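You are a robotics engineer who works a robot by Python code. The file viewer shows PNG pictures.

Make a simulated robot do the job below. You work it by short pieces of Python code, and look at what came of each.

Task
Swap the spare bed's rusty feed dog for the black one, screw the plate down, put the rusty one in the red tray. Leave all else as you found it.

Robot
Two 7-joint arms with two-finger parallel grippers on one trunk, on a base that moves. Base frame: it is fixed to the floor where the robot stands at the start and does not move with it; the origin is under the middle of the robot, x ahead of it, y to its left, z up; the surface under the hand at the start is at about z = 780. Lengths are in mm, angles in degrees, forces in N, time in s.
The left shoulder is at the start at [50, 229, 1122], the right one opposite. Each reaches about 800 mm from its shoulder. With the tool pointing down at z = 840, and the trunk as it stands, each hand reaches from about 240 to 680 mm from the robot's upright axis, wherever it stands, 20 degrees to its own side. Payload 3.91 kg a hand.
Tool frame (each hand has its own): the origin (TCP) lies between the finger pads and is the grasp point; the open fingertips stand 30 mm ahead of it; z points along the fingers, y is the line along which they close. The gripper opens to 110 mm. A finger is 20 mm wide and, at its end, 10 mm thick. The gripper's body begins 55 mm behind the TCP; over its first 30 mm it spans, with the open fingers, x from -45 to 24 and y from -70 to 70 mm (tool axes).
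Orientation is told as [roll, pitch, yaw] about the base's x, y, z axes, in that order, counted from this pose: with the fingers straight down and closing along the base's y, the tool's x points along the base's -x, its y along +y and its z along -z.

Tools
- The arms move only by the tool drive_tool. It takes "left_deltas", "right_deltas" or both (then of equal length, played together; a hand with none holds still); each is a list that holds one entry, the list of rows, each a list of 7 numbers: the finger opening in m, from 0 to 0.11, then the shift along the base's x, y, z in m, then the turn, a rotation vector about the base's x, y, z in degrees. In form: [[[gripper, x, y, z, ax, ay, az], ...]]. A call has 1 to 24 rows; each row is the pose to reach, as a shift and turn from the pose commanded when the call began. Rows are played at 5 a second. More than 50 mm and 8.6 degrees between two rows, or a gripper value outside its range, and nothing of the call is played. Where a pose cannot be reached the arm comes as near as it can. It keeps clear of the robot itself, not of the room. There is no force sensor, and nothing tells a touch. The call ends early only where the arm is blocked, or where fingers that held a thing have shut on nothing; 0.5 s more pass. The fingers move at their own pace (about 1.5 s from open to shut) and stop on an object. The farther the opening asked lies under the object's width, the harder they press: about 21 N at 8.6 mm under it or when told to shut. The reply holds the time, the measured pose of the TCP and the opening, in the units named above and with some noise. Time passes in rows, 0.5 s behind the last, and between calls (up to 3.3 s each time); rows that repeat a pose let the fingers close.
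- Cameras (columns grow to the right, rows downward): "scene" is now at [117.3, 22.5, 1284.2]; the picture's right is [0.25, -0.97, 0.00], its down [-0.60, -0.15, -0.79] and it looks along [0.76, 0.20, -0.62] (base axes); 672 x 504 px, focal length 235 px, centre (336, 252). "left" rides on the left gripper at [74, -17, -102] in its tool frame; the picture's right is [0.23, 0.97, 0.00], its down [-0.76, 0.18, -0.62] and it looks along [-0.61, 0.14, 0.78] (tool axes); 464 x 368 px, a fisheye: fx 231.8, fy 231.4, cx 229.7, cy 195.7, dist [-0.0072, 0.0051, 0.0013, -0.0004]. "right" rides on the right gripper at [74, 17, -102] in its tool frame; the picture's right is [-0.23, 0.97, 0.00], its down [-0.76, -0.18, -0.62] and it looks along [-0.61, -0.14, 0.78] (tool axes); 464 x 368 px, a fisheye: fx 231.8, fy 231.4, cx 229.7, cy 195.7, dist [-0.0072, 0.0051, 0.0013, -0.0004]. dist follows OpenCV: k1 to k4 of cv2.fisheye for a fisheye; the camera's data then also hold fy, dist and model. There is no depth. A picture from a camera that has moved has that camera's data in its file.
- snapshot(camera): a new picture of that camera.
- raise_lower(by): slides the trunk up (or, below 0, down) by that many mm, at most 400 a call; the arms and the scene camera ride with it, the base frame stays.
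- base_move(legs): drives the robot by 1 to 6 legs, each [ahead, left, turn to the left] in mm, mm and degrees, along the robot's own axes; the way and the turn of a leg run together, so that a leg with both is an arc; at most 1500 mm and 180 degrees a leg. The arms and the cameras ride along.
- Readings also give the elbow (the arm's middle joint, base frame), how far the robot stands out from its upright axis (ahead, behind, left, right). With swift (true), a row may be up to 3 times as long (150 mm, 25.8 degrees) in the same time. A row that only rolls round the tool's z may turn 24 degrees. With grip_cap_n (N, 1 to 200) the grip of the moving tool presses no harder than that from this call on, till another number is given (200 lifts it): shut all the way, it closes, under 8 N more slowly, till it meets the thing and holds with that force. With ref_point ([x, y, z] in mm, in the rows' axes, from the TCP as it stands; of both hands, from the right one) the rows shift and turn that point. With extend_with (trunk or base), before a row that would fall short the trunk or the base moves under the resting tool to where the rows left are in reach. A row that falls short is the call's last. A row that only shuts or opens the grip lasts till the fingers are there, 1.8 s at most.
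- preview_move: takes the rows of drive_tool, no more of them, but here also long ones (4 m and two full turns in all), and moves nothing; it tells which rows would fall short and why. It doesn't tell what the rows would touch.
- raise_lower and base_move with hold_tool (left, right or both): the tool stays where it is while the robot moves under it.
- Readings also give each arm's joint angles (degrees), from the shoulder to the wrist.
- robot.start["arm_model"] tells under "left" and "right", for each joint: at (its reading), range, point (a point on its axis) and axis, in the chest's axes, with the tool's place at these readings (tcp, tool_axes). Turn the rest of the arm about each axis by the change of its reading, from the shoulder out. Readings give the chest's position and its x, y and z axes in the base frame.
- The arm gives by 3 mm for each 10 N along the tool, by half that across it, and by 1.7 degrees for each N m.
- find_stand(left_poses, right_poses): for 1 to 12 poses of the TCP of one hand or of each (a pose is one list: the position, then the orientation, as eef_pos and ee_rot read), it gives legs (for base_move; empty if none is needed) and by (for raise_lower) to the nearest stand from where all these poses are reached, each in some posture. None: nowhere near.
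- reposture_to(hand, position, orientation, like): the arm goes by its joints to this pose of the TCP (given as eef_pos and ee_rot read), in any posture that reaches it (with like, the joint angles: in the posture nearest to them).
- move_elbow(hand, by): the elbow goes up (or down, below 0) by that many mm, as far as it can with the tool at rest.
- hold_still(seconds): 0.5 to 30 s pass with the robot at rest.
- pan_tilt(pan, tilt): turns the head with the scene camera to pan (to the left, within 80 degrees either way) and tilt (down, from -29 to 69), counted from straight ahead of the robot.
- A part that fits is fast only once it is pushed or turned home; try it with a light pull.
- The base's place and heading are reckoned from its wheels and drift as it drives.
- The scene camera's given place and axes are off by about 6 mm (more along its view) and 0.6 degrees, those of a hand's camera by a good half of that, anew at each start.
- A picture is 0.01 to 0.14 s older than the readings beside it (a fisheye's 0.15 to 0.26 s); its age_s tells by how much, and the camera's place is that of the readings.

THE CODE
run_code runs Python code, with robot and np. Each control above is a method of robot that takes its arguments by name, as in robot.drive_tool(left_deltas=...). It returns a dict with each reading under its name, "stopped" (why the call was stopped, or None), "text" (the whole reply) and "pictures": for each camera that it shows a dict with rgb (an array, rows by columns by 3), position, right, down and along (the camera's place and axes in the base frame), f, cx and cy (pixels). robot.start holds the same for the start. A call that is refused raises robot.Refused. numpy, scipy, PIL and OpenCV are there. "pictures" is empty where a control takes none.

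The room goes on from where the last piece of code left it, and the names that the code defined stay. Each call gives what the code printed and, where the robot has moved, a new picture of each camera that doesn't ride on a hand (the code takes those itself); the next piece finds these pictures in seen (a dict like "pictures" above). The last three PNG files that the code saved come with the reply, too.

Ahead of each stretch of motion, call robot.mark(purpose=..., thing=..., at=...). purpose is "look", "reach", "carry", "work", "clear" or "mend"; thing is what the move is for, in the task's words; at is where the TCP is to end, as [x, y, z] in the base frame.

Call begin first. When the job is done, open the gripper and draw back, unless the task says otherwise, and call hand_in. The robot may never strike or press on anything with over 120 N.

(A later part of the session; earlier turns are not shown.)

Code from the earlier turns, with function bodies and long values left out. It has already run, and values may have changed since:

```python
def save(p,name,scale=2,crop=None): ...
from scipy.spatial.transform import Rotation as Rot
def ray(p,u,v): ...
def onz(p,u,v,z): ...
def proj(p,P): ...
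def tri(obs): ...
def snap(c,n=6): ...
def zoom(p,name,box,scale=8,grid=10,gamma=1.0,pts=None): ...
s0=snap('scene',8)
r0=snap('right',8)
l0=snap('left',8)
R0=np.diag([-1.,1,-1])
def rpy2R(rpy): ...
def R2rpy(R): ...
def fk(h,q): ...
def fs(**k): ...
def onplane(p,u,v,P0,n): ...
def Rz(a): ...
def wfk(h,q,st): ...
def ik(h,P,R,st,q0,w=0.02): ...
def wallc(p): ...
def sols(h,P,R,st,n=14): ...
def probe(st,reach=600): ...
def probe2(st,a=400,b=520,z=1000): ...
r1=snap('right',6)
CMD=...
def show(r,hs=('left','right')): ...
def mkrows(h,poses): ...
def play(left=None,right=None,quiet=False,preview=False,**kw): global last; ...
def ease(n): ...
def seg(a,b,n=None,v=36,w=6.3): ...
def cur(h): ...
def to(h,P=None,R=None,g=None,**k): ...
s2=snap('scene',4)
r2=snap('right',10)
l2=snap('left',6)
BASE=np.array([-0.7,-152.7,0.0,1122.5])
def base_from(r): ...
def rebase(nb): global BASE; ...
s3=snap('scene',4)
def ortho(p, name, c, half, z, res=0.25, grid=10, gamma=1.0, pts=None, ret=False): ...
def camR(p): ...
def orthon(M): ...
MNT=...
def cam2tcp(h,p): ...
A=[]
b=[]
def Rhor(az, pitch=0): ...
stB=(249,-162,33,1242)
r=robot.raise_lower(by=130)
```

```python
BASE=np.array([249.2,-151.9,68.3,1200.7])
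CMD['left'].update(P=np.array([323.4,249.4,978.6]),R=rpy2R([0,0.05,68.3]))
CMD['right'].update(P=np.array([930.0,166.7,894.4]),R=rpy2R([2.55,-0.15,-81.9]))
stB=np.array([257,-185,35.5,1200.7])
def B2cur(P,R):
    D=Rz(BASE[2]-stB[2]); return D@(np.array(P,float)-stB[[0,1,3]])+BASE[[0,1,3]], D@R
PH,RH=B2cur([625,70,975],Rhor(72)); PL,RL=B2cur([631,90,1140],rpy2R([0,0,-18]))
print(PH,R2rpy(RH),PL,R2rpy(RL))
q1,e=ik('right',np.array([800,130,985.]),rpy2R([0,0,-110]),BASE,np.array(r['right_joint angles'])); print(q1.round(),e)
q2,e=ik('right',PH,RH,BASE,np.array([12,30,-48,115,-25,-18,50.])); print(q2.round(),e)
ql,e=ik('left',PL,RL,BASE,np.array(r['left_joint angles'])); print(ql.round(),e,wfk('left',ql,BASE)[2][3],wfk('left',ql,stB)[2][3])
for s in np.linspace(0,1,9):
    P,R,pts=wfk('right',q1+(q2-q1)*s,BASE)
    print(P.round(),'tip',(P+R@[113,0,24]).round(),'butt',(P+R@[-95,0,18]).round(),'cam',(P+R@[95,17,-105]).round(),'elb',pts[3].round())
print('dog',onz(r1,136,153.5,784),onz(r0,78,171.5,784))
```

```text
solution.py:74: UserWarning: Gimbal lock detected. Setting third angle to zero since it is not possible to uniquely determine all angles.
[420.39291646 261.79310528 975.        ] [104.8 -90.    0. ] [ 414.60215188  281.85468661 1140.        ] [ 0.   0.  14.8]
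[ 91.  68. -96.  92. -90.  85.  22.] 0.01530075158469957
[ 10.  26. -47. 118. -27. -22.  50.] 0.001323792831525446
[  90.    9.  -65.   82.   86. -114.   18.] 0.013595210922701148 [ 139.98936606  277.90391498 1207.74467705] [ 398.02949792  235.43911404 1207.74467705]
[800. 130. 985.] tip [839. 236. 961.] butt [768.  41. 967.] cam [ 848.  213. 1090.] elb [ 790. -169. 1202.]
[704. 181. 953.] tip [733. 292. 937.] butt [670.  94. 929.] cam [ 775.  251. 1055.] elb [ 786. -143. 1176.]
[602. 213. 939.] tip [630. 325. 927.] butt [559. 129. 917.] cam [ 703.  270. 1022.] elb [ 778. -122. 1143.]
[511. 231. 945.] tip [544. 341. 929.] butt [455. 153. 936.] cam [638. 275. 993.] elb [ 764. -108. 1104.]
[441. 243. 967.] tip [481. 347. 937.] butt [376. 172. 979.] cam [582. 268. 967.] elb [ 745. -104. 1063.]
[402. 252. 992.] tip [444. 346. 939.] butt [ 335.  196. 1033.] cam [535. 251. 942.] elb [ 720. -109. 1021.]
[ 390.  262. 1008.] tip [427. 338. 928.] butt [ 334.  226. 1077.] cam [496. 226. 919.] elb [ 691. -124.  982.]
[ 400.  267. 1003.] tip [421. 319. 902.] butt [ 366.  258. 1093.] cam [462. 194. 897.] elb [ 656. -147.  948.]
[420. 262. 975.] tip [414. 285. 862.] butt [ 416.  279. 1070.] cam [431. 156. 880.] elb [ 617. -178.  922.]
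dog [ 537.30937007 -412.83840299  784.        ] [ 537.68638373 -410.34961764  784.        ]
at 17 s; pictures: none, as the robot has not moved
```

```python
import warnings; warnings.filterwarnings('ignore')
for yawB in [-140,-170]:
    P1,R1=B2cur([715,-110,1000],rpy2R([0,0,yawB]))
    q1,e=ik('right',P1,R1,BASE,np.array([95,60,-95,105,-85,95,40.])); print(P1.round(),R2rpy(R1).round(),q1.round(),e)
    for s in np.linspace(0,1,9):
        P,R,pts=wfk('right',q1+(q2-q1)*s,stB)
        print(P.round(),'tip',(P+R@[113,0,24]).round(),'butt',(P+R@[-95,0,18]).round(),'cam',(P+R@[95,17,-105]).round(),'wrist',pts[5].round(),'elb',pts[3].round())
```

```text
[ 594.  159. 1000.] [   0.    0. -107.] [ 92.  52. -94. 114. -90.  87.  57.] 0.003928116174900423
[ 715. -110. 1000.] tip [802. -37. 976.] butt [ 642. -171.  982.] cam [ 799.  -62. 1105.] wrist [ 715. -110. 1190.] elb [ 734. -410. 1206.]
[642. -57. 979.] tip [717.  24. 948.] butt [ 567. -118.  969.] cam [ 752.  -26. 1064.] wrist [ 697.  -96. 1157.] elb [ 735. -394. 1169.]
[574. -13. 983.] tip [642.  74. 947.] butt [496. -70. 985.] cam [7.060e+02 1.000e+00 1.035e+03] wrist [ 677.  -86. 1125.] elb [ 730. -382. 1129.]
[ 526.   25. 1007.] tip [590. 111. 964.] butt [ 446.  -26. 1025.] cam [ 668.   19. 1015.] wrist [ 656.  -81. 1096.] elb [ 718. -375. 1087.]
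[ 506.   56. 1038.] tip [568. 138. 985.] butt [ 427.   14. 1076.] cam [640.  29. 999.] wrist [ 636.  -79. 1069.] elb [ 698. -372. 1046.]
[ 516.   79. 1060.] tip [575. 152. 993.] butt [ 446.   50. 1120.] cam [623.  30. 980.] wrist [ 617.  -81. 1044.] elb [ 671. -374. 1007.]
[ 549.   92. 1061.] tip [599. 151. 976.] butt [ 496.   78. 1141.] cam [610.  22. 953.] wrist [ 599.  -87. 1021.] elb [ 638. -381.  972.]
[ 590.   90. 1033.] tip [624. 132. 930.] butt [ 564.   92. 1126.] cam [597.   4. 919.] wrist [582. -97. 998.] elb [ 597. -392.  943.]
[625.  70. 975.] tip [632.  93. 862.] butt [ 631.   87. 1070.] cam [576. -25. 880.] wrist [ 566. -111.  975.] elb [ 552. -406.  922.]
[ 594.  159. 1000.] [   0.    0. -137.] [ 92.  52. -94. 114. -90.  87.  87.] 0.008602533046735271
[ 715. -110. 1000.] tip [826. -90. 976.] butt [ 621. -127.  982.] cam [ 812. -110. 1105.] wrist [ 715. -110. 1190.] elb [ 734. -410. 1206.]
[642. -57. 979.] tip [740. -19. 931.] butt [548. -82. 983.] cam [ 764.  -66. 1051.] wrist [ 697.  -96. 1157.] elb [ 735. -394. 1169.]
[574. -13. 983.] tip [655.  41. 920.] butt [ 485.  -43. 1008.] cam [ 712.  -30. 1015.] wrist [ 677.  -86. 1125.] elb [ 730. -382. 1129.]
[ 526.   25. 1007.] tip [591.  88. 935.] butt [ 445.   -7. 1049.] cam [665.  -3. 993.] wrist [ 656.  -81. 1096.] elb [ 718. -375. 1087.]
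[ 506.   56. 1038.] tip [559. 123. 961.] butt [ 435.   26. 1096.] cam [630.  15. 981.] wrist [ 636.  -79. 1069.] elb [ 698. -372. 1046.]
[ 516.   79. 1060.] tip [562. 145. 977.] butt [ 457.   56. 1134.] cam [609.  23. 969.] wrist [ 617.  -81. 1044.] elb [ 671. -374. 1007.]
[ 549.   92. 1061.] tip [587. 149. 969.] butt [ 506.   79. 1147.] cam [599.  20. 949.] wrist [ 599.  -87. 1021.] elb [ 638. -381.  972.]
[ 590.   90. 1033.] tip [617. 133. 929.] butt [ 570.   91. 1127.] cam [591.   4. 919.] wrist [582. -97. 998.] elb [ 597. -392.  943.]
[625.  70. 975.] tip [632.  93. 862.] butt [ 631.   87. 1070.] cam [576. -25. 880.] wrist [ 566. -111.  975.] elb [ 552. -406.  922.]
at 17 s; pictures: none, as the robot has not moved
```

```python
P1,R1=B2cur([715,-110,1000],rpy2R([0,0,-155]))
PL,RL=B2cur([665,90,1175],rpy2R([0,0,-18]))
a=cur('right')
tr=to('right',P1,R1,n=12)
# lift early, turn late (wall behind)
tr=[(P+[0,0,25*np.sin(np.pi*s)],Rot.from_rotvec(Rot.from_matrix(R1@a[1].T).as_rotvec()*s**2).as_matrix()@a[1],g) for (P,R,g),s in zip(tr,ease(12))]
tl=to('left',PL,RL,g=60,n=12)
play(tl,tr,preview=True)
r=play(tl,tr); print(r['chest position'],r['stands out'])
```

```text
12 rows: every row is in reach
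left t 19.7 pos [443.7, 300.1, 1174.2] cmd [ 443.2  300.3 1175. ] rot [-0.3, 0.2, 15.0] cmd [ 0.   0.  14.8] gap 60.0 q [105.9, 5.6, -82.7, 67.1, 101.7, -104.2, 10.7] elb [156.3, 258.2, 1287.1]
right t 19.7 pos [593.9, 159.3, 1001.0] cmd [ 593.6  159.2 1000. ] rot [-0.4, 0.2, -122.3] cmd [   0.     0.  -122.2] gap 26.6 q [95.0, 51.7, -97.9, 113.9, -88.9, 84.7, 72.5] elb [772.8, -83.1, 1216.0]
[248.5, -152.5, 1201.2] [552.0, 295.0, 304.0, 523.0]
at 20 s; pictures: scene
```

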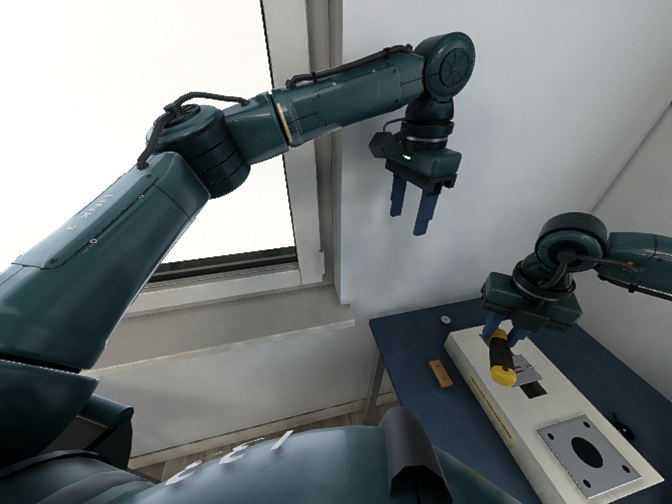

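```python
r=robot.base_move(legs=[[-21.5,-27,-32.8]]); print(r['text'])
rebase(base_from(r)); show(r)
l5=snap('left',8); save(l5,'a.png',2.5)
r6=snap('right',8); save(r6,'b.png',2.5)
```

```text
time: 22.0
left_eef_pos: [669.2, 84.6, 1175.5]
left_ee_rot: [-0.1, 0.2, -18.9]
left_finger_gap: 60.0
left_joint angles: [105.8, 5.5, -82.7, 67.0, 101.6, -104.2, 10.3]
left_elbow: [408.0, 209.8, 1288.5]
right_eef_pos: [716.8, -116.5, 1000.9]
right_ee_rot: [-0.3, 0.2, -155.9]
right_finger_gap: 26.6
right_joint angles: [95.0, 51.6, -97.9, 113.7, -89.0, 84.7, 72.5]
right_elbow: [730.8, -416.7, 1215.0]
trunk travel left (down, up): [-421.0, 82.0]
robot x, y, heading: [256.6, -184.4, 34.8]
stands out: [552.0, 295.0, 304.0, 523.0]
chest position: [256.6, -184.5, 1200.9]
chest axes: [[0.8215, 0.5702, 0.0], [-0.5702, 0.8215, 0.0001], [0.0001, 0.0, 1.0]]
head pan, tilt: [14.4, 38.1]
left t 22.0 pos [669.2, 84.6, 1175.5] cmd [ 668.1   85.3 1175.2] rot [-0.1, 0.2, -18.9] cmd [  0.    0.  -18.7] gap 60.0 q [105.8, 5.5, -82.7, 67.0, 101.6, -104.2, 10.3] elb [408.0, 209.8, 1288.5]
right t 22.0 pos [716.8, -116.5, 1000.9] cmd [ 715.5 -115.4 1000.2] rot [-0.3, 0.2, -155.9] cmd [   0.     0.  -155.7] gap 26.6 q [95.0, 51.6, -97.9, 113.7, -89.0, 84.7, 72.5] elb [730.8, -416.7, 1215.0]
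at 22 s; pictures: scene, a.png, b.png
```

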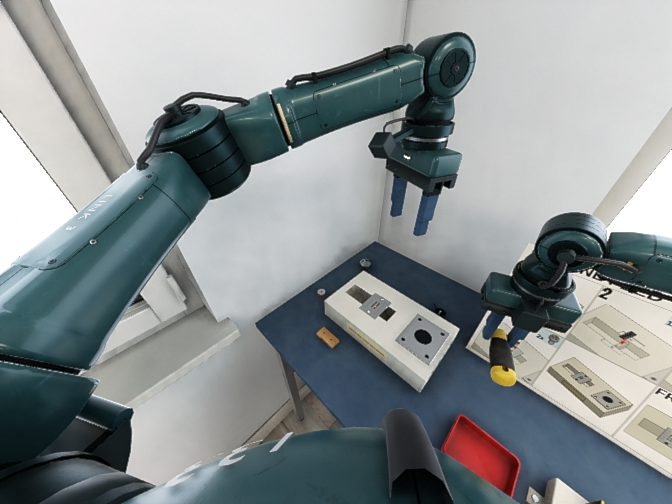

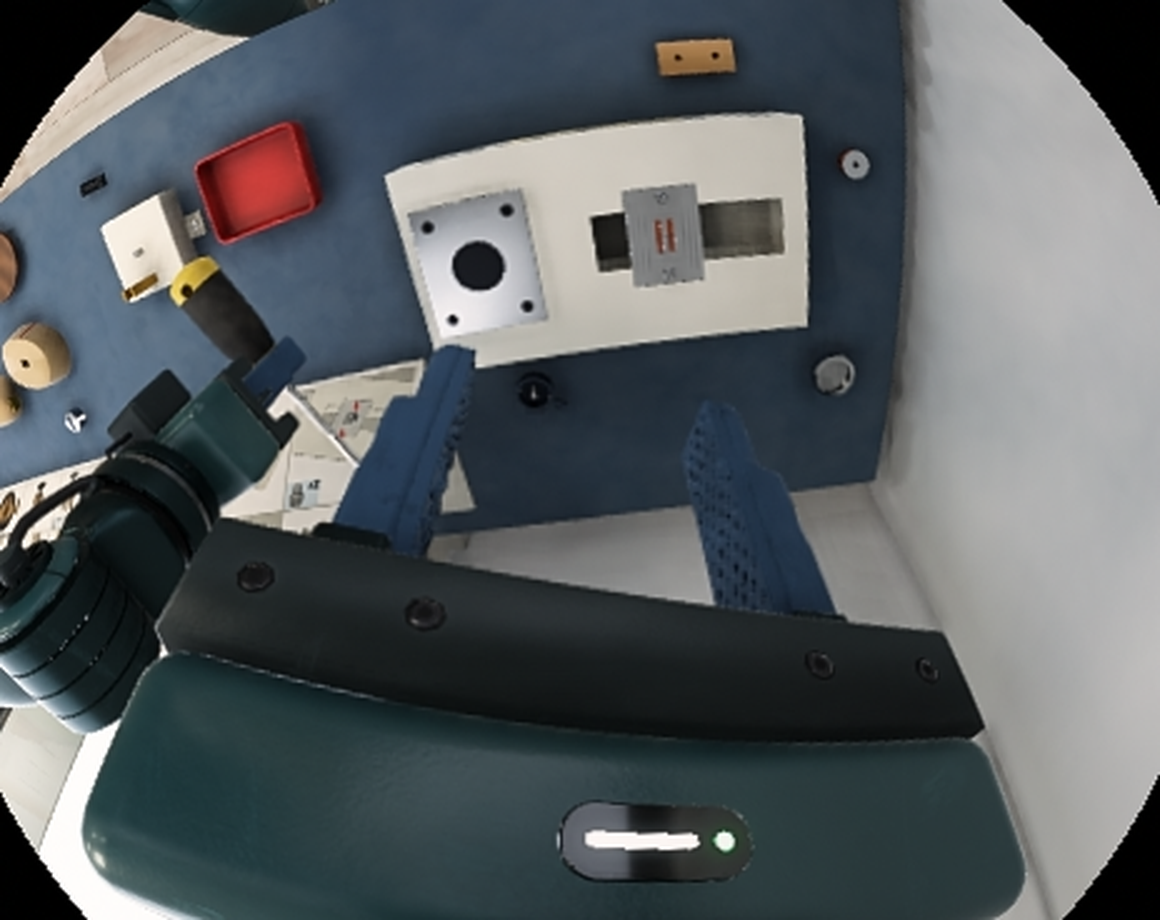

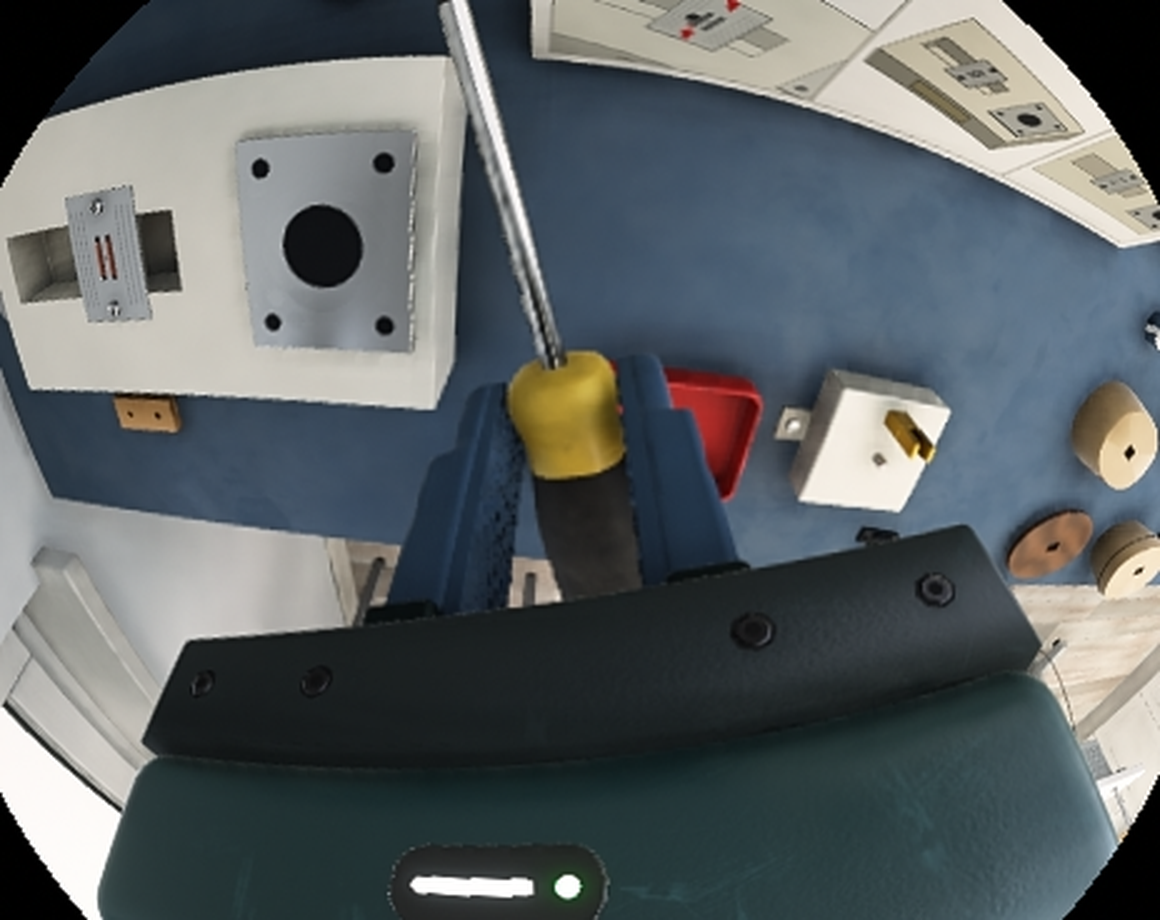

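```python
s6=snap('scene',4)
r=robot.raise_lower(by=35); print(r['stopped'],r['chest position'],r['trunk travel left (down, up)'])
nb=BASE.copy(); nb[3]=BASE[3]+35 if not r['stopped'] else r['chest position'][2]
rebase(nb); show(r)
PH=np.array([622,62,985.]); RH=Rhor(72,-2)
q2,e=ik('right',PH,RH,BASE,np.array([22,36,-62,115,-45,-25,80.])); print(q2.round(),e,R2rpy(RH))
if not r['stopped']:
    r=robot.reposture_to(hand='right',position=list(PH),orientation=[float(x) for x in R2rpy(RH)],like=[float(x) for x in q2])
    CMD['right'].update(P=PH,R=RH); print(r['text'])
    l7=snap('left',8); save(l7,'a.png',2.5)
    r7=snap('right',8); save(r7,'b.png',2.5)
```

```text
the arm was blocked (the scanner: something stands in the trunk's way); the commanded pose is now the measured one [256.5, -184.5, 1200.9] [-422.0, 81.0]
STOPPED the arm was blocked (the scanner: something stands in the trunk's way); the commanded pose is now the measured one
left t 22.8 pos [669.4, 84.1, 1176.1] cmd [ 668.1   85.3 1175.2] rot [-0.1, 0.2, -18.9] cmd [  0.    0.  -18.7] gap 60.0 q [105.9, 5.4, -82.6, 66.8, 101.6, -104.3, 10.2] elb [408.0, 209.8, 1288.5]
right t 22.8 pos [717.1, -116.9, 1002.0] cmd [ 715.5 -115.4 1000.2] rot [-0.3, 0.3, -155.9] cmd [   0.     0.  -155.7] gap 26.6 q [95.1, 51.7, -97.8, 113.7, -88.8, 84.9, 72.5] elb [729.5, -416.2, 1214.5]
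[ 22.  34. -61. 119. -46. -29.  79.] 0.0011041351603390019 [-180.  -88. -108.]
at 23 s; pictures: scene
```

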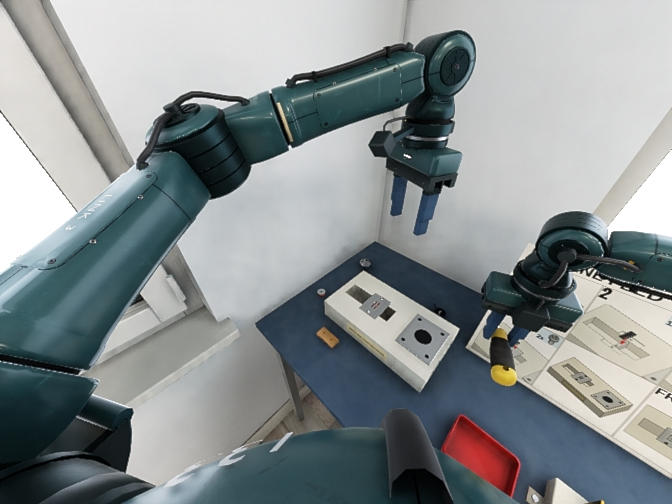

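```python
CMD['left'].update(P=np.array([669.0,84.6,1175.5]),R=rpy2R([-0.1,0.2,-18.9]))
PH=np.array([618,55,975.]); RH=Rhor(72,2)
q2,e=ik('right',PH,RH,BASE,np.array([22,36,-62,115,-45,-25,80.])); print(q2.round(),e,R2rpy(RH))
r=robot.reposture_to(hand='right',position=list(PH),orientation=[float(x) for x in R2rpy(RH)],like=[float(x) for x in q2])
CMD['right'].update(P=PH,R=RH); print(r['text'])
l7=snap('left',8); save(l7,'a.png',2.5)
r7=snap('right',8); save(r7,'b.png',2.5)
s7=snap('scene',4)
```

```text
[ 24.  37. -64. 121. -40. -32.  76.] 0.004200771939010745 [-3.18055468e-14 -8.80000000e+01  7.20000000e+01]
Traceback (most recent call last):
  File "code29", line 5, in <module>
    r=robot.reposture_to(hand='right',position=list(PH),orientation=[float(x) for x in R2rpy(RH)],like=[float(x) for x in q2])
Refused: it found no way there; nothing moved
at 23 s; pictures: scene
```

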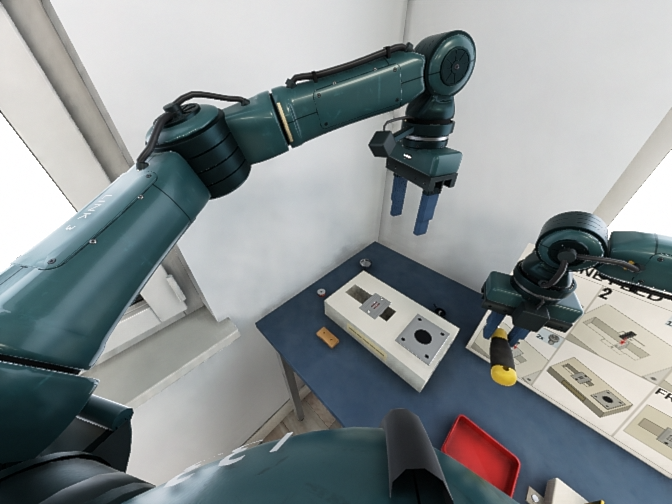

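```python
q1=np.array(r['right_joint angles'])
def simpath(PH,RH,qg):
    q2,e=ik('right',np.array(PH,float),RH,BASE,np.array(qg,float)); print(PH,q2.round(),round(e,2))
    for s in np.linspace(0,1,9):
        P,R,pts=wfk('right',q1+(q2-q1)*s,BASE)
        print('  ',P.round(),'tip',(P+R@[113,0,24]).round(),'butt',(P+R@[-95,0,18]).round(),'cam',(P+R@[95,17,-105]).round(),'wrist',pts[5].round(),'elb',pts[3].round())
    return q2
np.set_printoptions(suppress=True,linewidth=200)
simpath(PH,RH,q2)
simpath([660,10,990],Rhor(72,2),[50,45,-80,120,-50,-35,100])
play(right=to('right',PH,RH),preview=True)
```

```text
[618.  55. 975.] [ 24.  37. -64. 121. -40. -32.  76.] 0.0
   [ 717. -115. 1002.] tip [820. -69. 979.] butt [ 630. -154.  984.] cam [ 810.  -93. 1108.] wrist [ 716. -116. 1192.] elb [ 730. -416. 1217.]
   [655. -66. 978.] tip [750. -13. 941.] butt [ 566. -102.  974.] cam [ 772.  -64. 1060.] wrist [ 701. -108. 1158.] elb [ 732. -406. 1185.]
   [598. -23. 976.] tip [685.  34. 926.] butt [507. -55. 988.] cam [ 731.  -41. 1023.] wrist [ 684. -103. 1125.] elb [ 730. -398. 1152.]
   [555.  14. 989.] tip [633.  71. 927.] butt [ 467.  -12. 1020.] cam [692. -25. 995.] wrist [ 664. -100. 1095.] elb [ 723. -394. 1118.]
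   [ 534.   43. 1010.] tip [603.  98. 936.] butt [ 453.   26. 1061.] cam [659. -15. 973.] wrist [ 644. -101. 1067.] elb [ 712. -393. 1083.]
   [ 536.   65. 1027.] tip [594. 114. 940.] butt [ 469.   57. 1097.] cam [631. -11. 953.] wrist [ 623. -103. 1042.] elb [ 695. -395. 1050.]
   [ 556.   76. 1030.] tip [601. 117. 932.] butt [ 510.   78. 1115.] cam [609. -14. 933.] wrist [ 602. -109. 1019.] elb [ 673. -401. 1019.]
   [ 588.   73. 1013.] tip [615. 104. 905.] butt [ 566.   85. 1107.] cam [589. -25. 910.] wrist [ 580. -116.  999.] elb [ 648. -409.  991.]
   [618.  55. 975.] tip [624.  74. 861.] butt [ 625.   75. 1069.] cam [568. -43. 884.] wrist [ 559. -126.  982.] elb [ 618. -420.  967.]
[660, 10, 990] [ 44.  53. -83. 125. -49. -37. 102.] 0.0
   [ 717. -115. 1002.] tip [820. -69. 979.] butt [ 630. -154.  984.] cam [ 810.  -93. 1108.] wrist [ 716. -116. 1192.] elb [ 730. -416. 1217.]
   [670. -76. 980.] tip [771. -31. 945.] butt [ 578. -105.  973.] cam [ 784.  -81. 1065.] wrist [ 707. -118. 1161.] elb [ 730. -416. 1194.]
   [628. -40. 974.] tip [724.   1. 925.] butt [534. -59. 984.] cam [ 756.  -73. 1029.] wrist [ 697. -121. 1132.] elb [ 729. -418. 1172.]
   [598. -10. 982.] tip [686.  27. 917.] butt [ 506.  -17. 1011.] cam [727. -69. 998.] wrist [ 684. -126. 1104.] elb [ 725. -421. 1150.]
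   [583.  14. 995.] tip [661.  46. 915.] butt [ 501.   18. 1045.] cam [698. -67. 972.] wrist [ 670. -133. 1078.] elb [ 719. -425. 1128.]
   [ 586.   30. 1008.] tip [648.  57. 915.] butt [ 520.   43. 1077.] cam [672. -68. 950.] wrist [ 654. -141. 1055.] elb [ 712. -431. 1108.]
   [ 603.   36. 1014.] tip [648.  58. 910.] butt [ 559.   55. 1098.] cam [648. -71. 932.] wrist [ 638. -150. 1033.] elb [ 702. -438. 1089.]
   [ 630.   30. 1009.] tip [655.  50. 898.] butt [ 611.   52. 1101.] cam [628. -78. 915.] wrist [ 620. -160. 1014.] elb [ 692. -446. 1071.]
   [660.  10. 990.] tip [666.  29. 876.] butt [ 667.   30. 1084.] cam [610. -88. 899.] wrist [ 601. -171.  997.] elb [ 679. -455. 1055.]
24 rows: every row is in reach
at 23 s; pictures: scene
```

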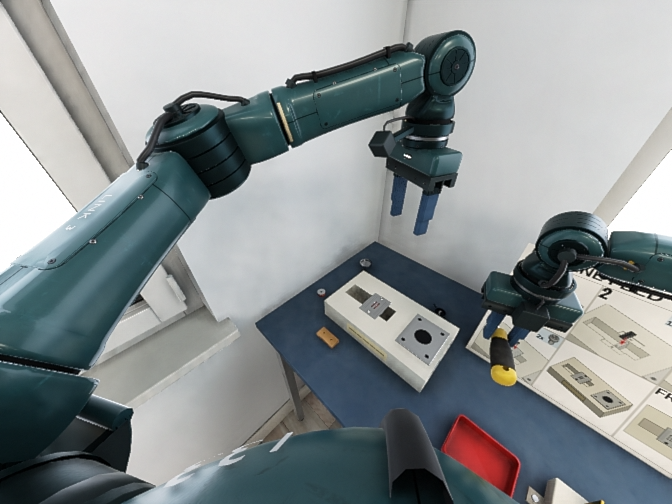

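```python
ok=False
for PH,az,qg in [([660,10,990],72,[44,53,-83,125,-49,-37,102]),([650,-10,1000],72,[44,53,-83,125,-49,-37,102]),([630,-20,1010],80,[44,53,-83,125,-49,-37,102]),([600,-20,1010],90,[44,53,-83,125,-49,-37,102])]:
    PH=np.array(PH,float); RH=Rhor(az,2)
    q2,e=ik('right',PH,RH,BASE,np.array(qg,float)); print(PH,q2.round(),e)
    try:
        r=robot.reposture_to(hand='right',position=list(PH),orientation=[float(x) for x in R2rpy(RH)],like=[float(x) for x in q2]); ok=True; break
    except robot.Refused as ex: print(ex)
if ok:
    CMD['right'].update(P=PH,R=RH); print(r['text'])
    l7=snap('left',8); save(l7,'a.png',2.5)
    r7=snap('right',8); save(r7,'b.png',2.5)
    s7=snap('scene',4)
```

```text
[660.  10. 990.] [ 44.  53. -83. 125. -49. -37. 102.] 6.988217786433671e-05
time: 27.4
left_eef_pos: [669.4, 84.2, 1176.0]
left_ee_rot: [-0.1, 0.2, -18.9]
left_finger_gap: 60.0
left_joint angles: [105.6, 5.5, -82.3, 67.0, 101.2, -104.4, 10.3]
left_elbow: [409.0, 208.7, 1290.7]
right_eef_pos: [660.4, 8.0, 990.8]
right_ee_rot: [7.1, -88.0, 64.6]
right_finger_gap: 26.6
right_joint angles: [41.0, 52.1, -80.3, 124.6, -47.9, -35.8, 100.1]
right_elbow: [675.9, -459.9, 1047.7]
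trunk travel left (down, up): [-422.0, 81.0]
robot x, y, heading: [256.6, -184.4, 34.8]
stands out: [552.0, 295.0, 304.0, 524.0]
chest position: [257.5, -185.0, 1202.2]
chest axes: [[0.8216, 0.57, -0.0001], [-0.57, 0.8216, 0.0], [0.0, 0.0001, 1.0]]
head pan, tilt: [14.4, 38.1]
at 27 s; pictures: scene, a.png, b.png
```

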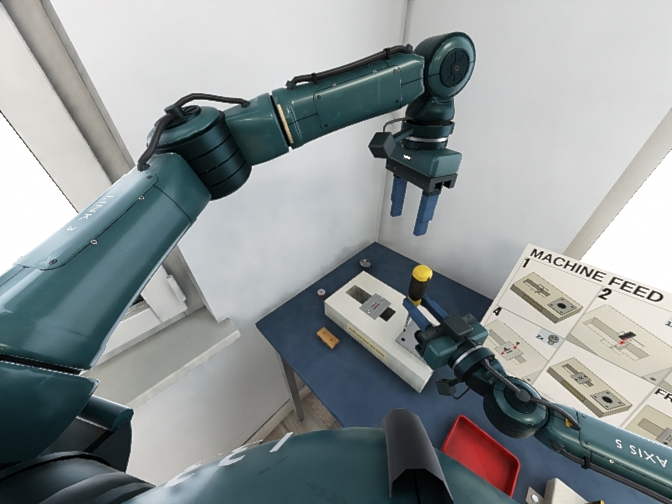

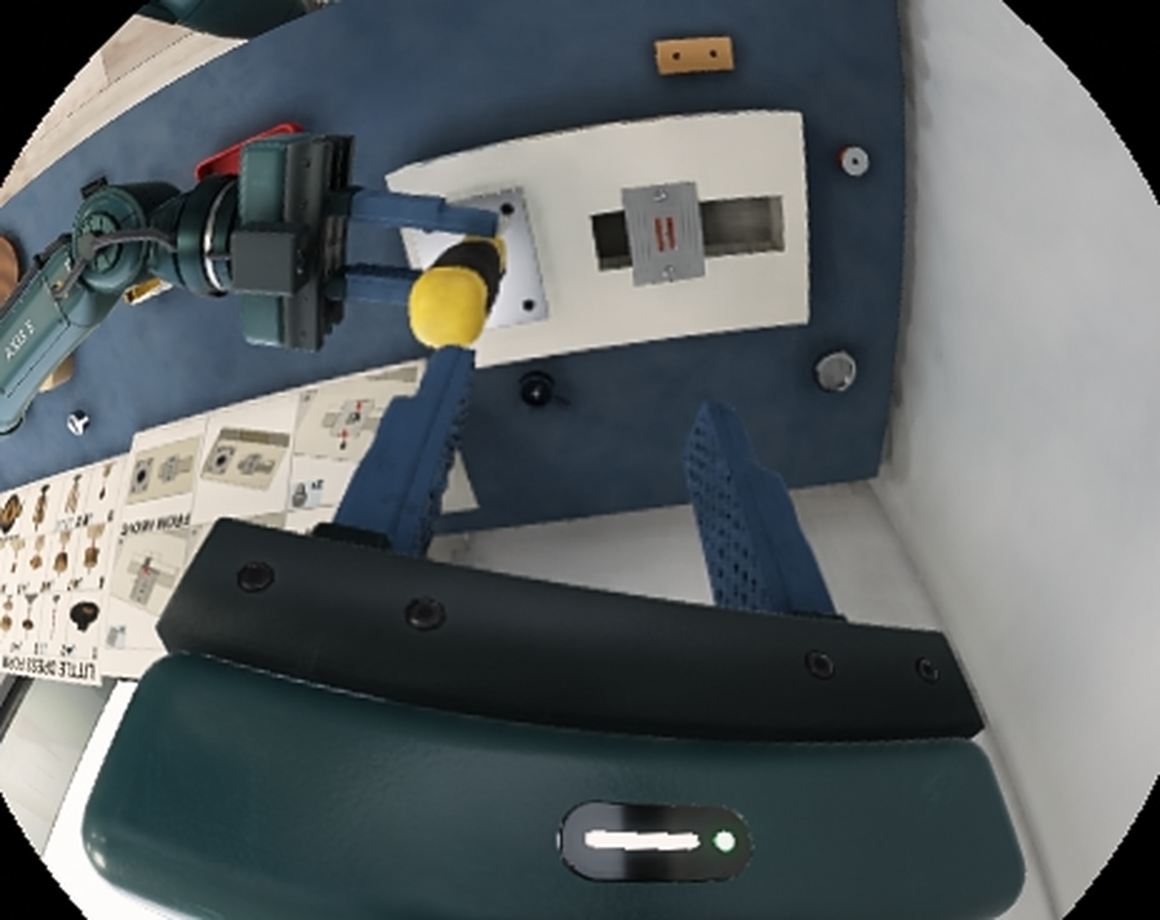

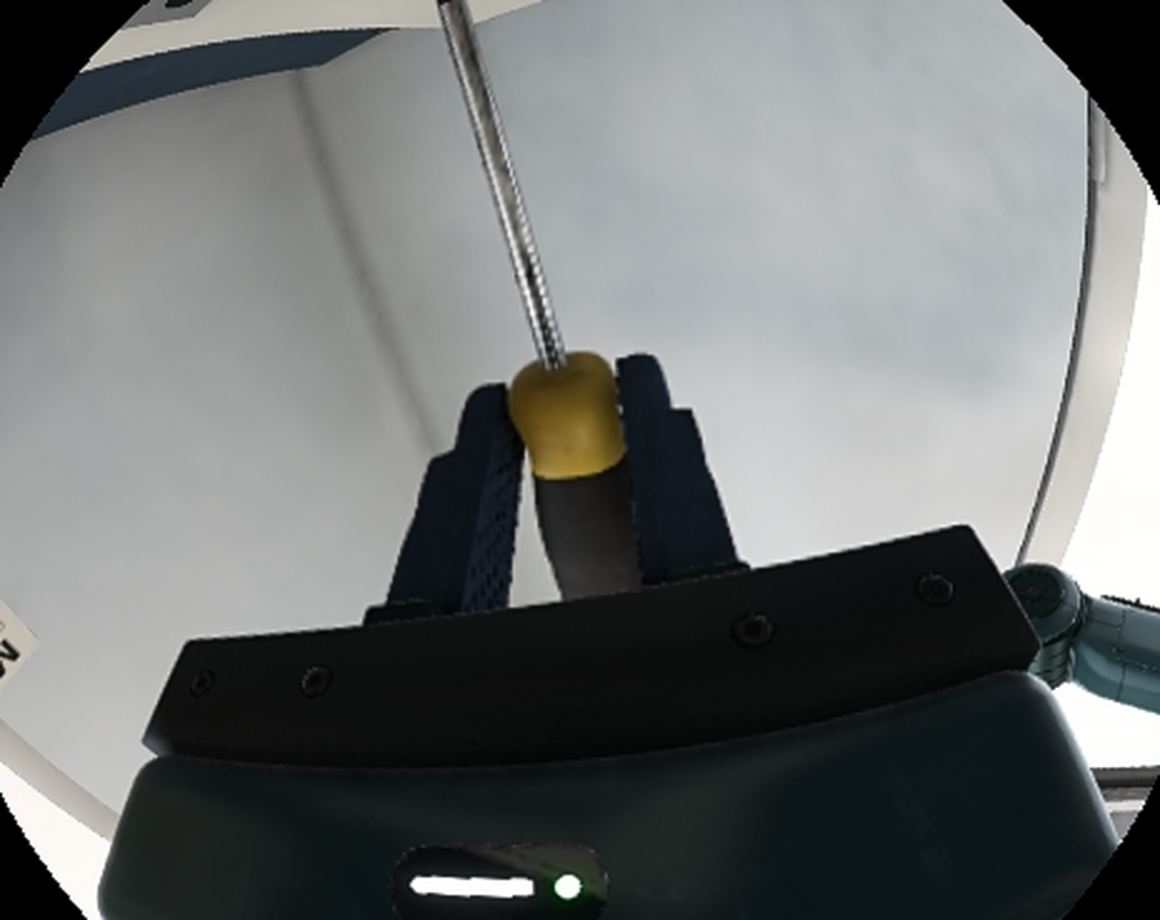

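```python
print(onz(l7,448/2.5-.3,308/2.5-.3,1074), cam2tcp('left',l7)[0],R2rpy(cam2tcp('left',l7)[1]), cam2tcp('left',l5)[0],R2rpy(cam2tcp('left',l5)[1]),cam2tcp('right',r7)[0])
robot.mark(purpose="reach",thing="screwdriver",at=[666.5,28,1047])
RL=rpy2R([0,0,-18])
def bez(a,ctrl,b,n,g=None):
    P0,Ra,g0=a; P1,Rb,g1=b
    pts=[np.array(P0,float)]+[np.array(c,float) for c in ctrl]+[np.array(P1,float)]
    rv=Rot.from_matrix(Rb@Ra.T).as_rotvec()
    def B(s):
        q=pts
        while len(q)>1: q=[(1-s)*u+s*v for u,v in zip(q[:-1],q[1:])]
        return q[0]
    ss=np.linspace(0,1,200); C=np.array([B(s) for s in ss]); L=np.r_[0,np.cumsum(np.linalg.norm(np.diff(C,axis=0),axis=1))]
    return [(B(np.interp(e*L[-1],L,ss)),Rot.from_rotvec(rv*e).as_matrix()@Ra,g1) for e in ease(n)]
tl=bez(cur('left'),[[667,28,1160],[666.5,28,1150],[666.5,28,1120]],([666.5,28,1047],RL,60),9)
print(np.array([t[0] for t in tl]).round(1))
```

```text
[ 665.95200737   35.69712221 1074.        ] [ 671.32584778   83.25695124 1177.39735232] [ -0.12750875   0.12800378 -18.91196864] [ 670.5683262    84.16059834 1174.81280485] [ -0.06965125   0.12919741 -18.83165262] [659.0333235    8.78219801 990.66239112]
[[ 668.6   73.7 1172.3]
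 [ 668.    58.7 1167.1]
 [ 667.3   41.8 1157.4]
 [ 666.8   31.1 1138.5]
 [ 666.6   28.5 1115.9]
 [ 666.5   28.1 1093.8]
 [ 666.5   28.  1074.2]
 [ 666.5   28.  1058.3]
 [ 666.5   28.  1047. ]]
at 27 s; pictures: none, as the robot has not moved
```

```python
Pr=np.array([660.0,8.6,990.6]); Rr=CMD['right']['R']
pts=np.array([Pr+Rr@np.array(v) for v in [(-10,13.3,30),(-10,-13.3,30),(-10,23.3,30),(-10,-23.3,30),(-45,62,-55),(-45,-62,-55),(-84,0,17),(0,0,20),(113,0,24)]])
zoom(l7,'a.png',(90,45,220,150),10,pts=pts)
zoom(s7,'b.png',(385,255,465,365),10,pts=pts)
```

```text
at 27 s; pictures: a.png, b.png
```

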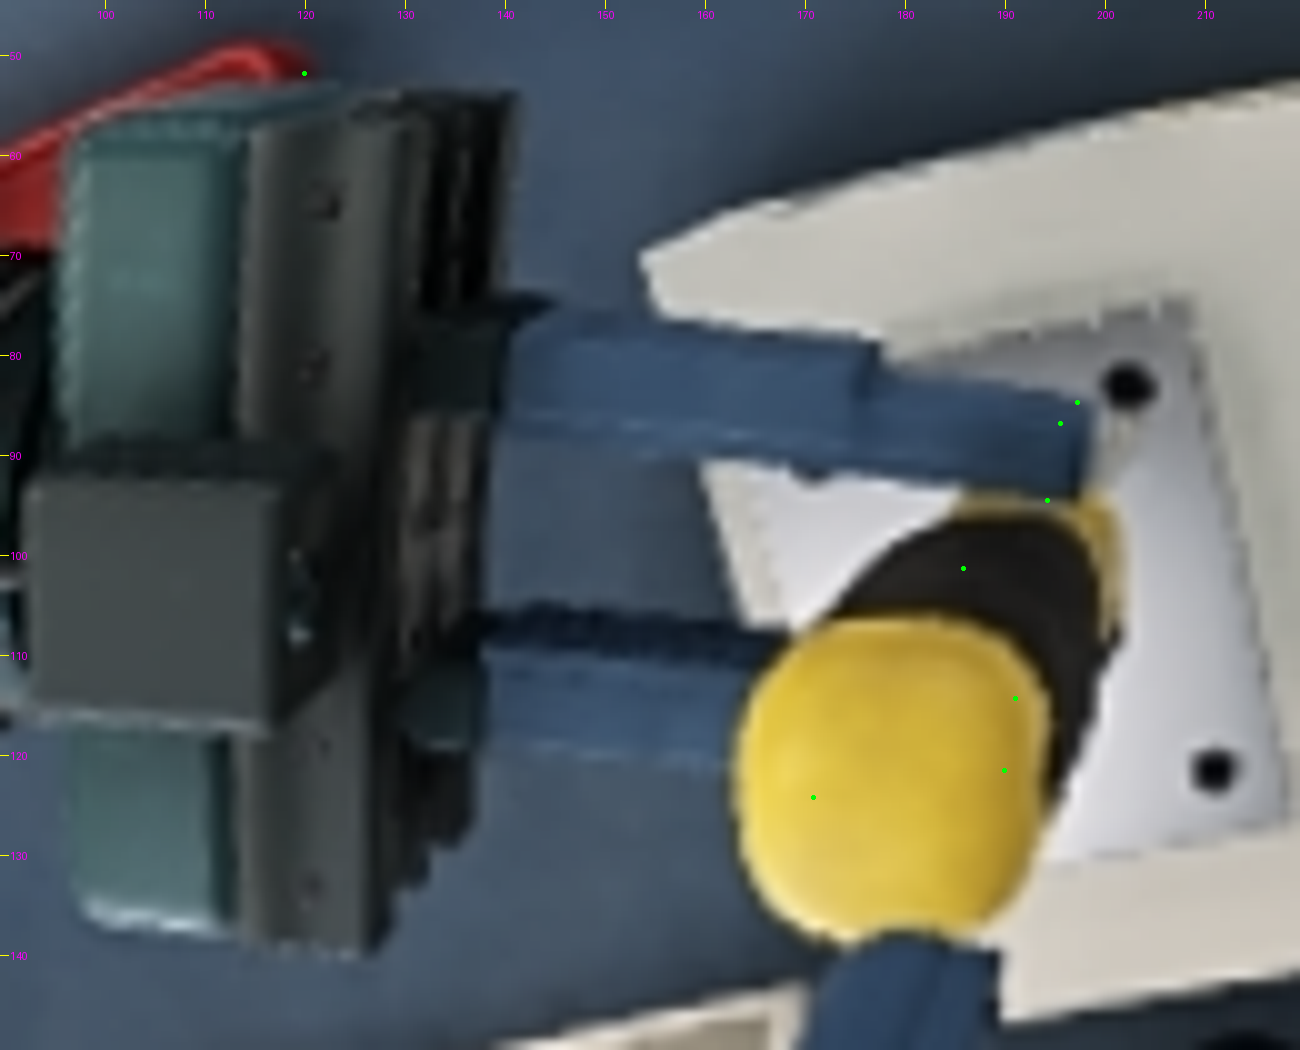

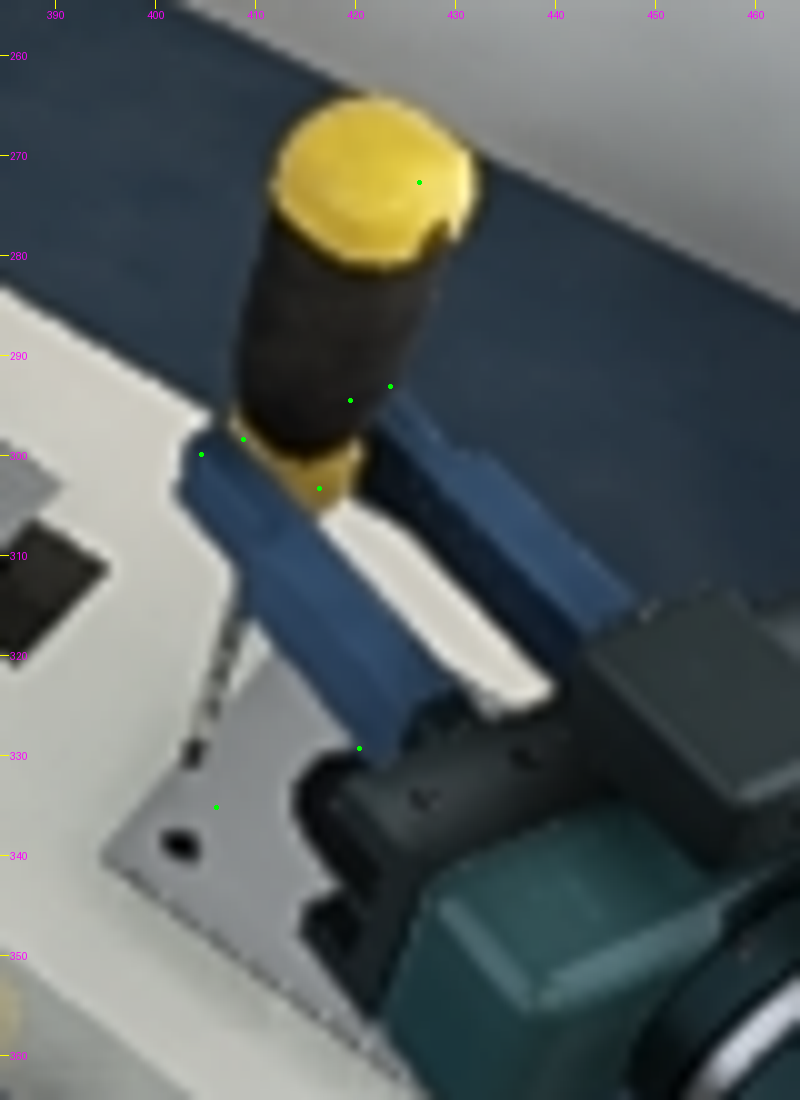

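```python
tl=bez(cur('left'),[[667,31.5,1160],[666.8,31.5,1150],[666.8,31.5,1120]],([666.8,31.5,1047],RL,56),8)
r=play(tl); show(r,['right'])
l8=snap('left',12); r8=snap('right',12); s8=snap('scene',4)
zoom(l8,'a.png',(130,80,360,270),6,gamma=0.7)
zoom(r8,'b.png',(150,120,310,260),8,gamma=0.5)
zoom(s8,'c.png',(385,225,465,345),9)
```

```text
left t 29.3 pos [666.8, 32.0, 1047.2] cmd [ 666.8   31.5 1047. ] rot [-0.1, 0.3, -17.9] cmd [  0.   0. -18.] gap 56.1 q [94.6, 3.4, -89.3, 77.4, 94.5, -92.1, 21.5] elb [422.4, 206.1, 1226.9]
right t 29.3 pos [660.7, 8.3, 990.8] cmd [660.  10. 990.] rot [7.2, -87.8, 64.7] cmd [ -0. -88.  72.] gap 26.6 q [41.1, 52.1, -80.3, 124.7, -47.7, -35.8, 100.0] elb [675.9, -459.9, 1047.7]
at 29 s; pictures: scene, a.png, b.png, c.png
```

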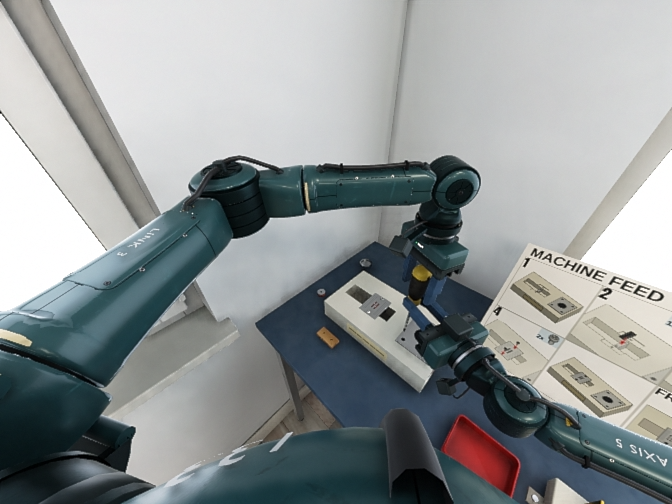

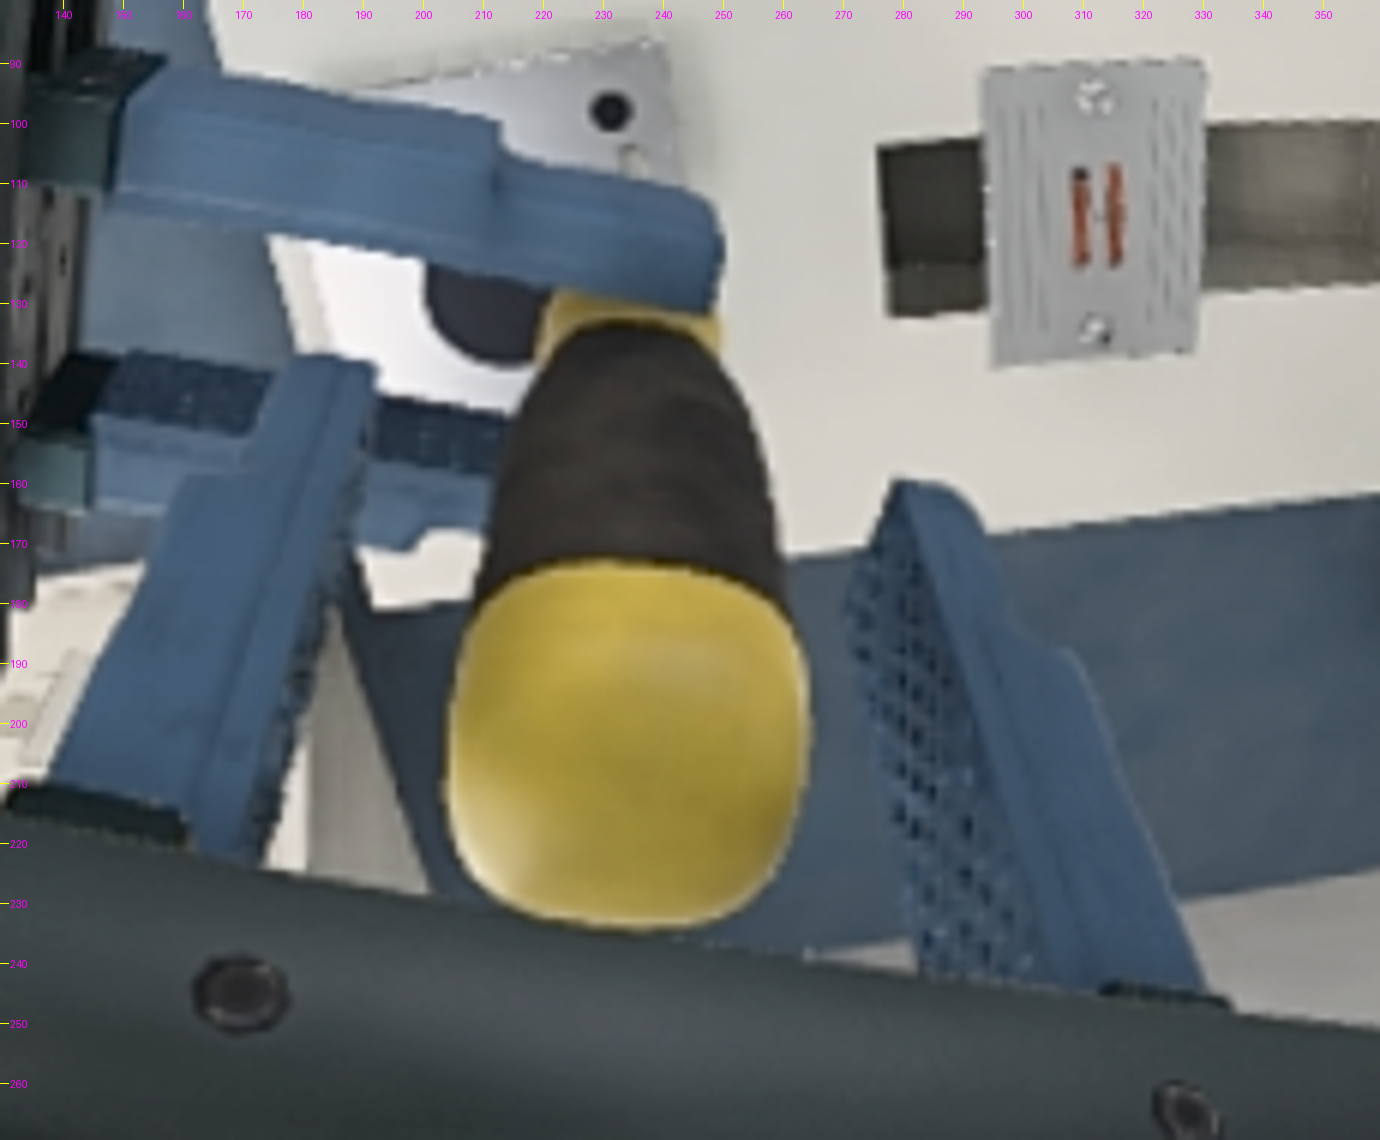

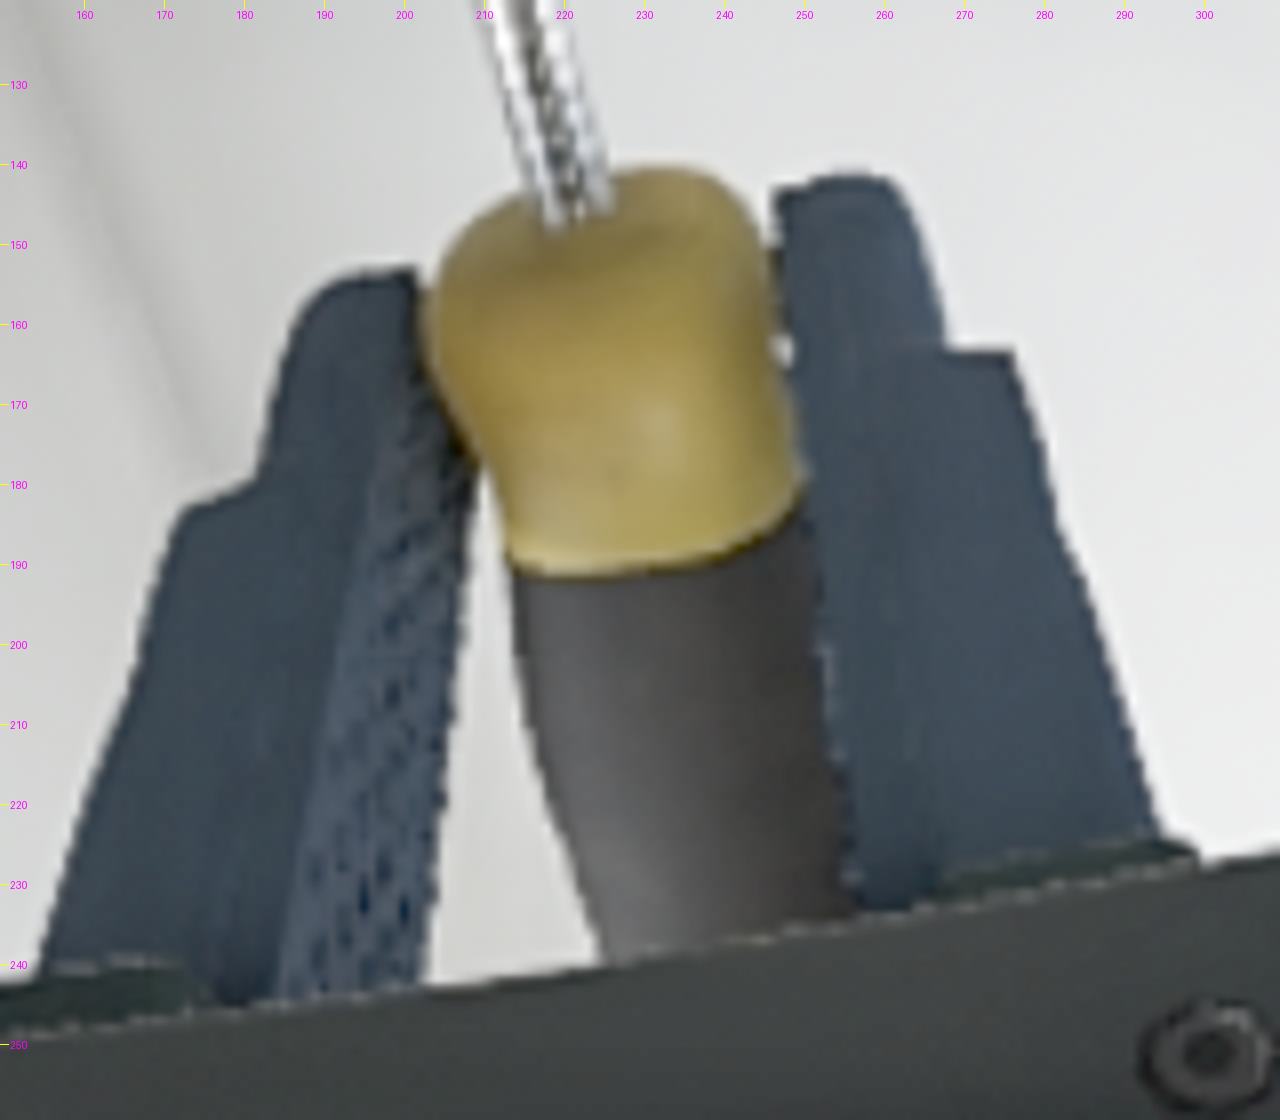

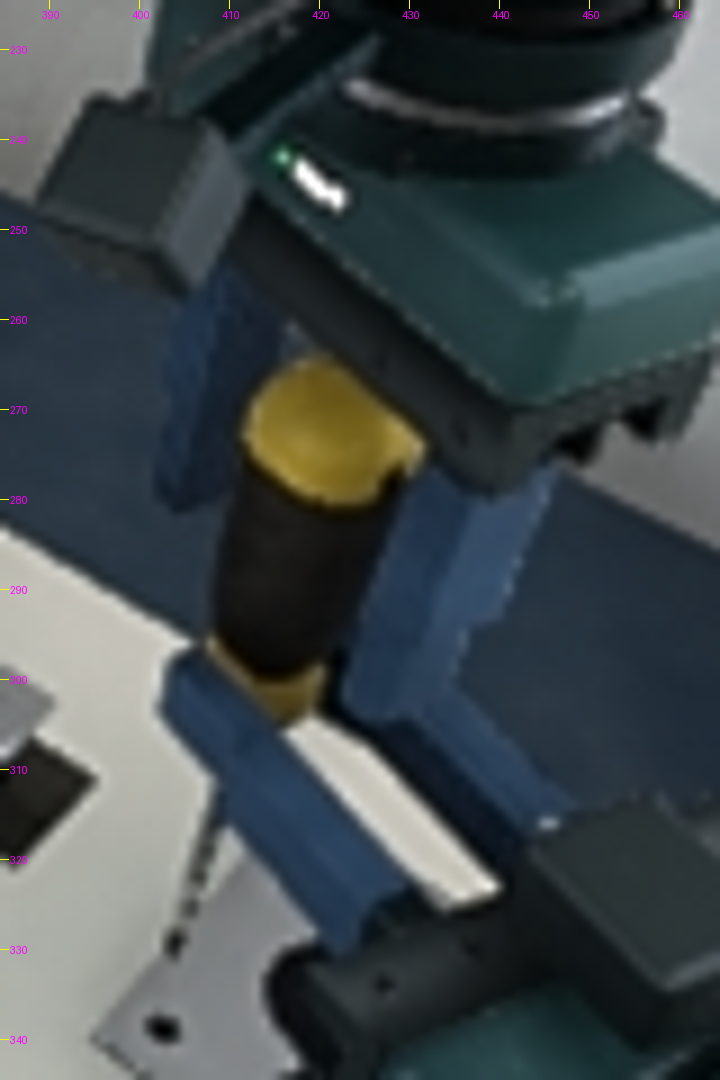

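```python
def toolcam(h,p,mnt=None):
    m=(mnt or MNT)[h]; q=dict(p); q['position']=m[0]; q['right'],q['down'],q['along']=m[1].T; return q
lt=toolcam('left',l8); rt=toolcam('right',r8)
print('L56',proj(lt,[[10,-28,30],[10,28,30],[-10,28,30]]).round(1),'obs (192,141) (278.5,159.5) (270,180)')
print('R26',proj(rt,[[10,-13.3,30],[10,13.3,30],[-10,-13.3,30]]).round(1),'obs (201.5,153) (246,143) (209.7,175)')
zoom(toolcam('left',l0),'a.png',(110,110,360,230),6,gamma=0.7,pts=np.array([[10,-55,30],[10,55,30],[-10,55,30],[-10,-55,30]]))
zoom(toolcam('right',r2),'b.png',(110,110,360,230),6,gamma=0.7,pts=np.array([[10,-55,30],[10,55,30],[-10,55,30],[-10,-55,30]]))
# right finger inner top edge, collar, butt in the left tool frame
print(onz(lt,248,131.5,46.3),onz(lt,200,122.7,46.3),onz(lt,150,113.5,45),onz(lt,211,158,46.3),onz(lt,170,152.5,45.5))
print('collar',onz(lt,219,137,50),onz(lt,249,138,50),'butt',onz(lt,234,203,-26))
```

```text
L56 [[189.3 139.1]
 [274.4 156.8]
 [265.  181. ]] obs (192,141) (278.5,159.5) (270,180)
R26 [[206.4 151.9]
 [247.2 143.4]
 [214.5 177. ]] obs (201.5,153) (246,143) (209.7,175)
[16.72429205  9.26930937 46.3       ] [ 15.86269604 -24.00925898  46.3       ] [ 17.05862136 -59.0596064   45.        ] [ -9.77122793 -11.47915875  46.3       ] [-10.98949288 -41.91946158  45.5       ]
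collar [ 6.39617058 -9.02015807 50.        ] [10.55669254 11.96052589 50.        ] butt [ 11.54311198  -0.51718372 -26.        ]
at 29 s; pictures: a.png, b.png
```

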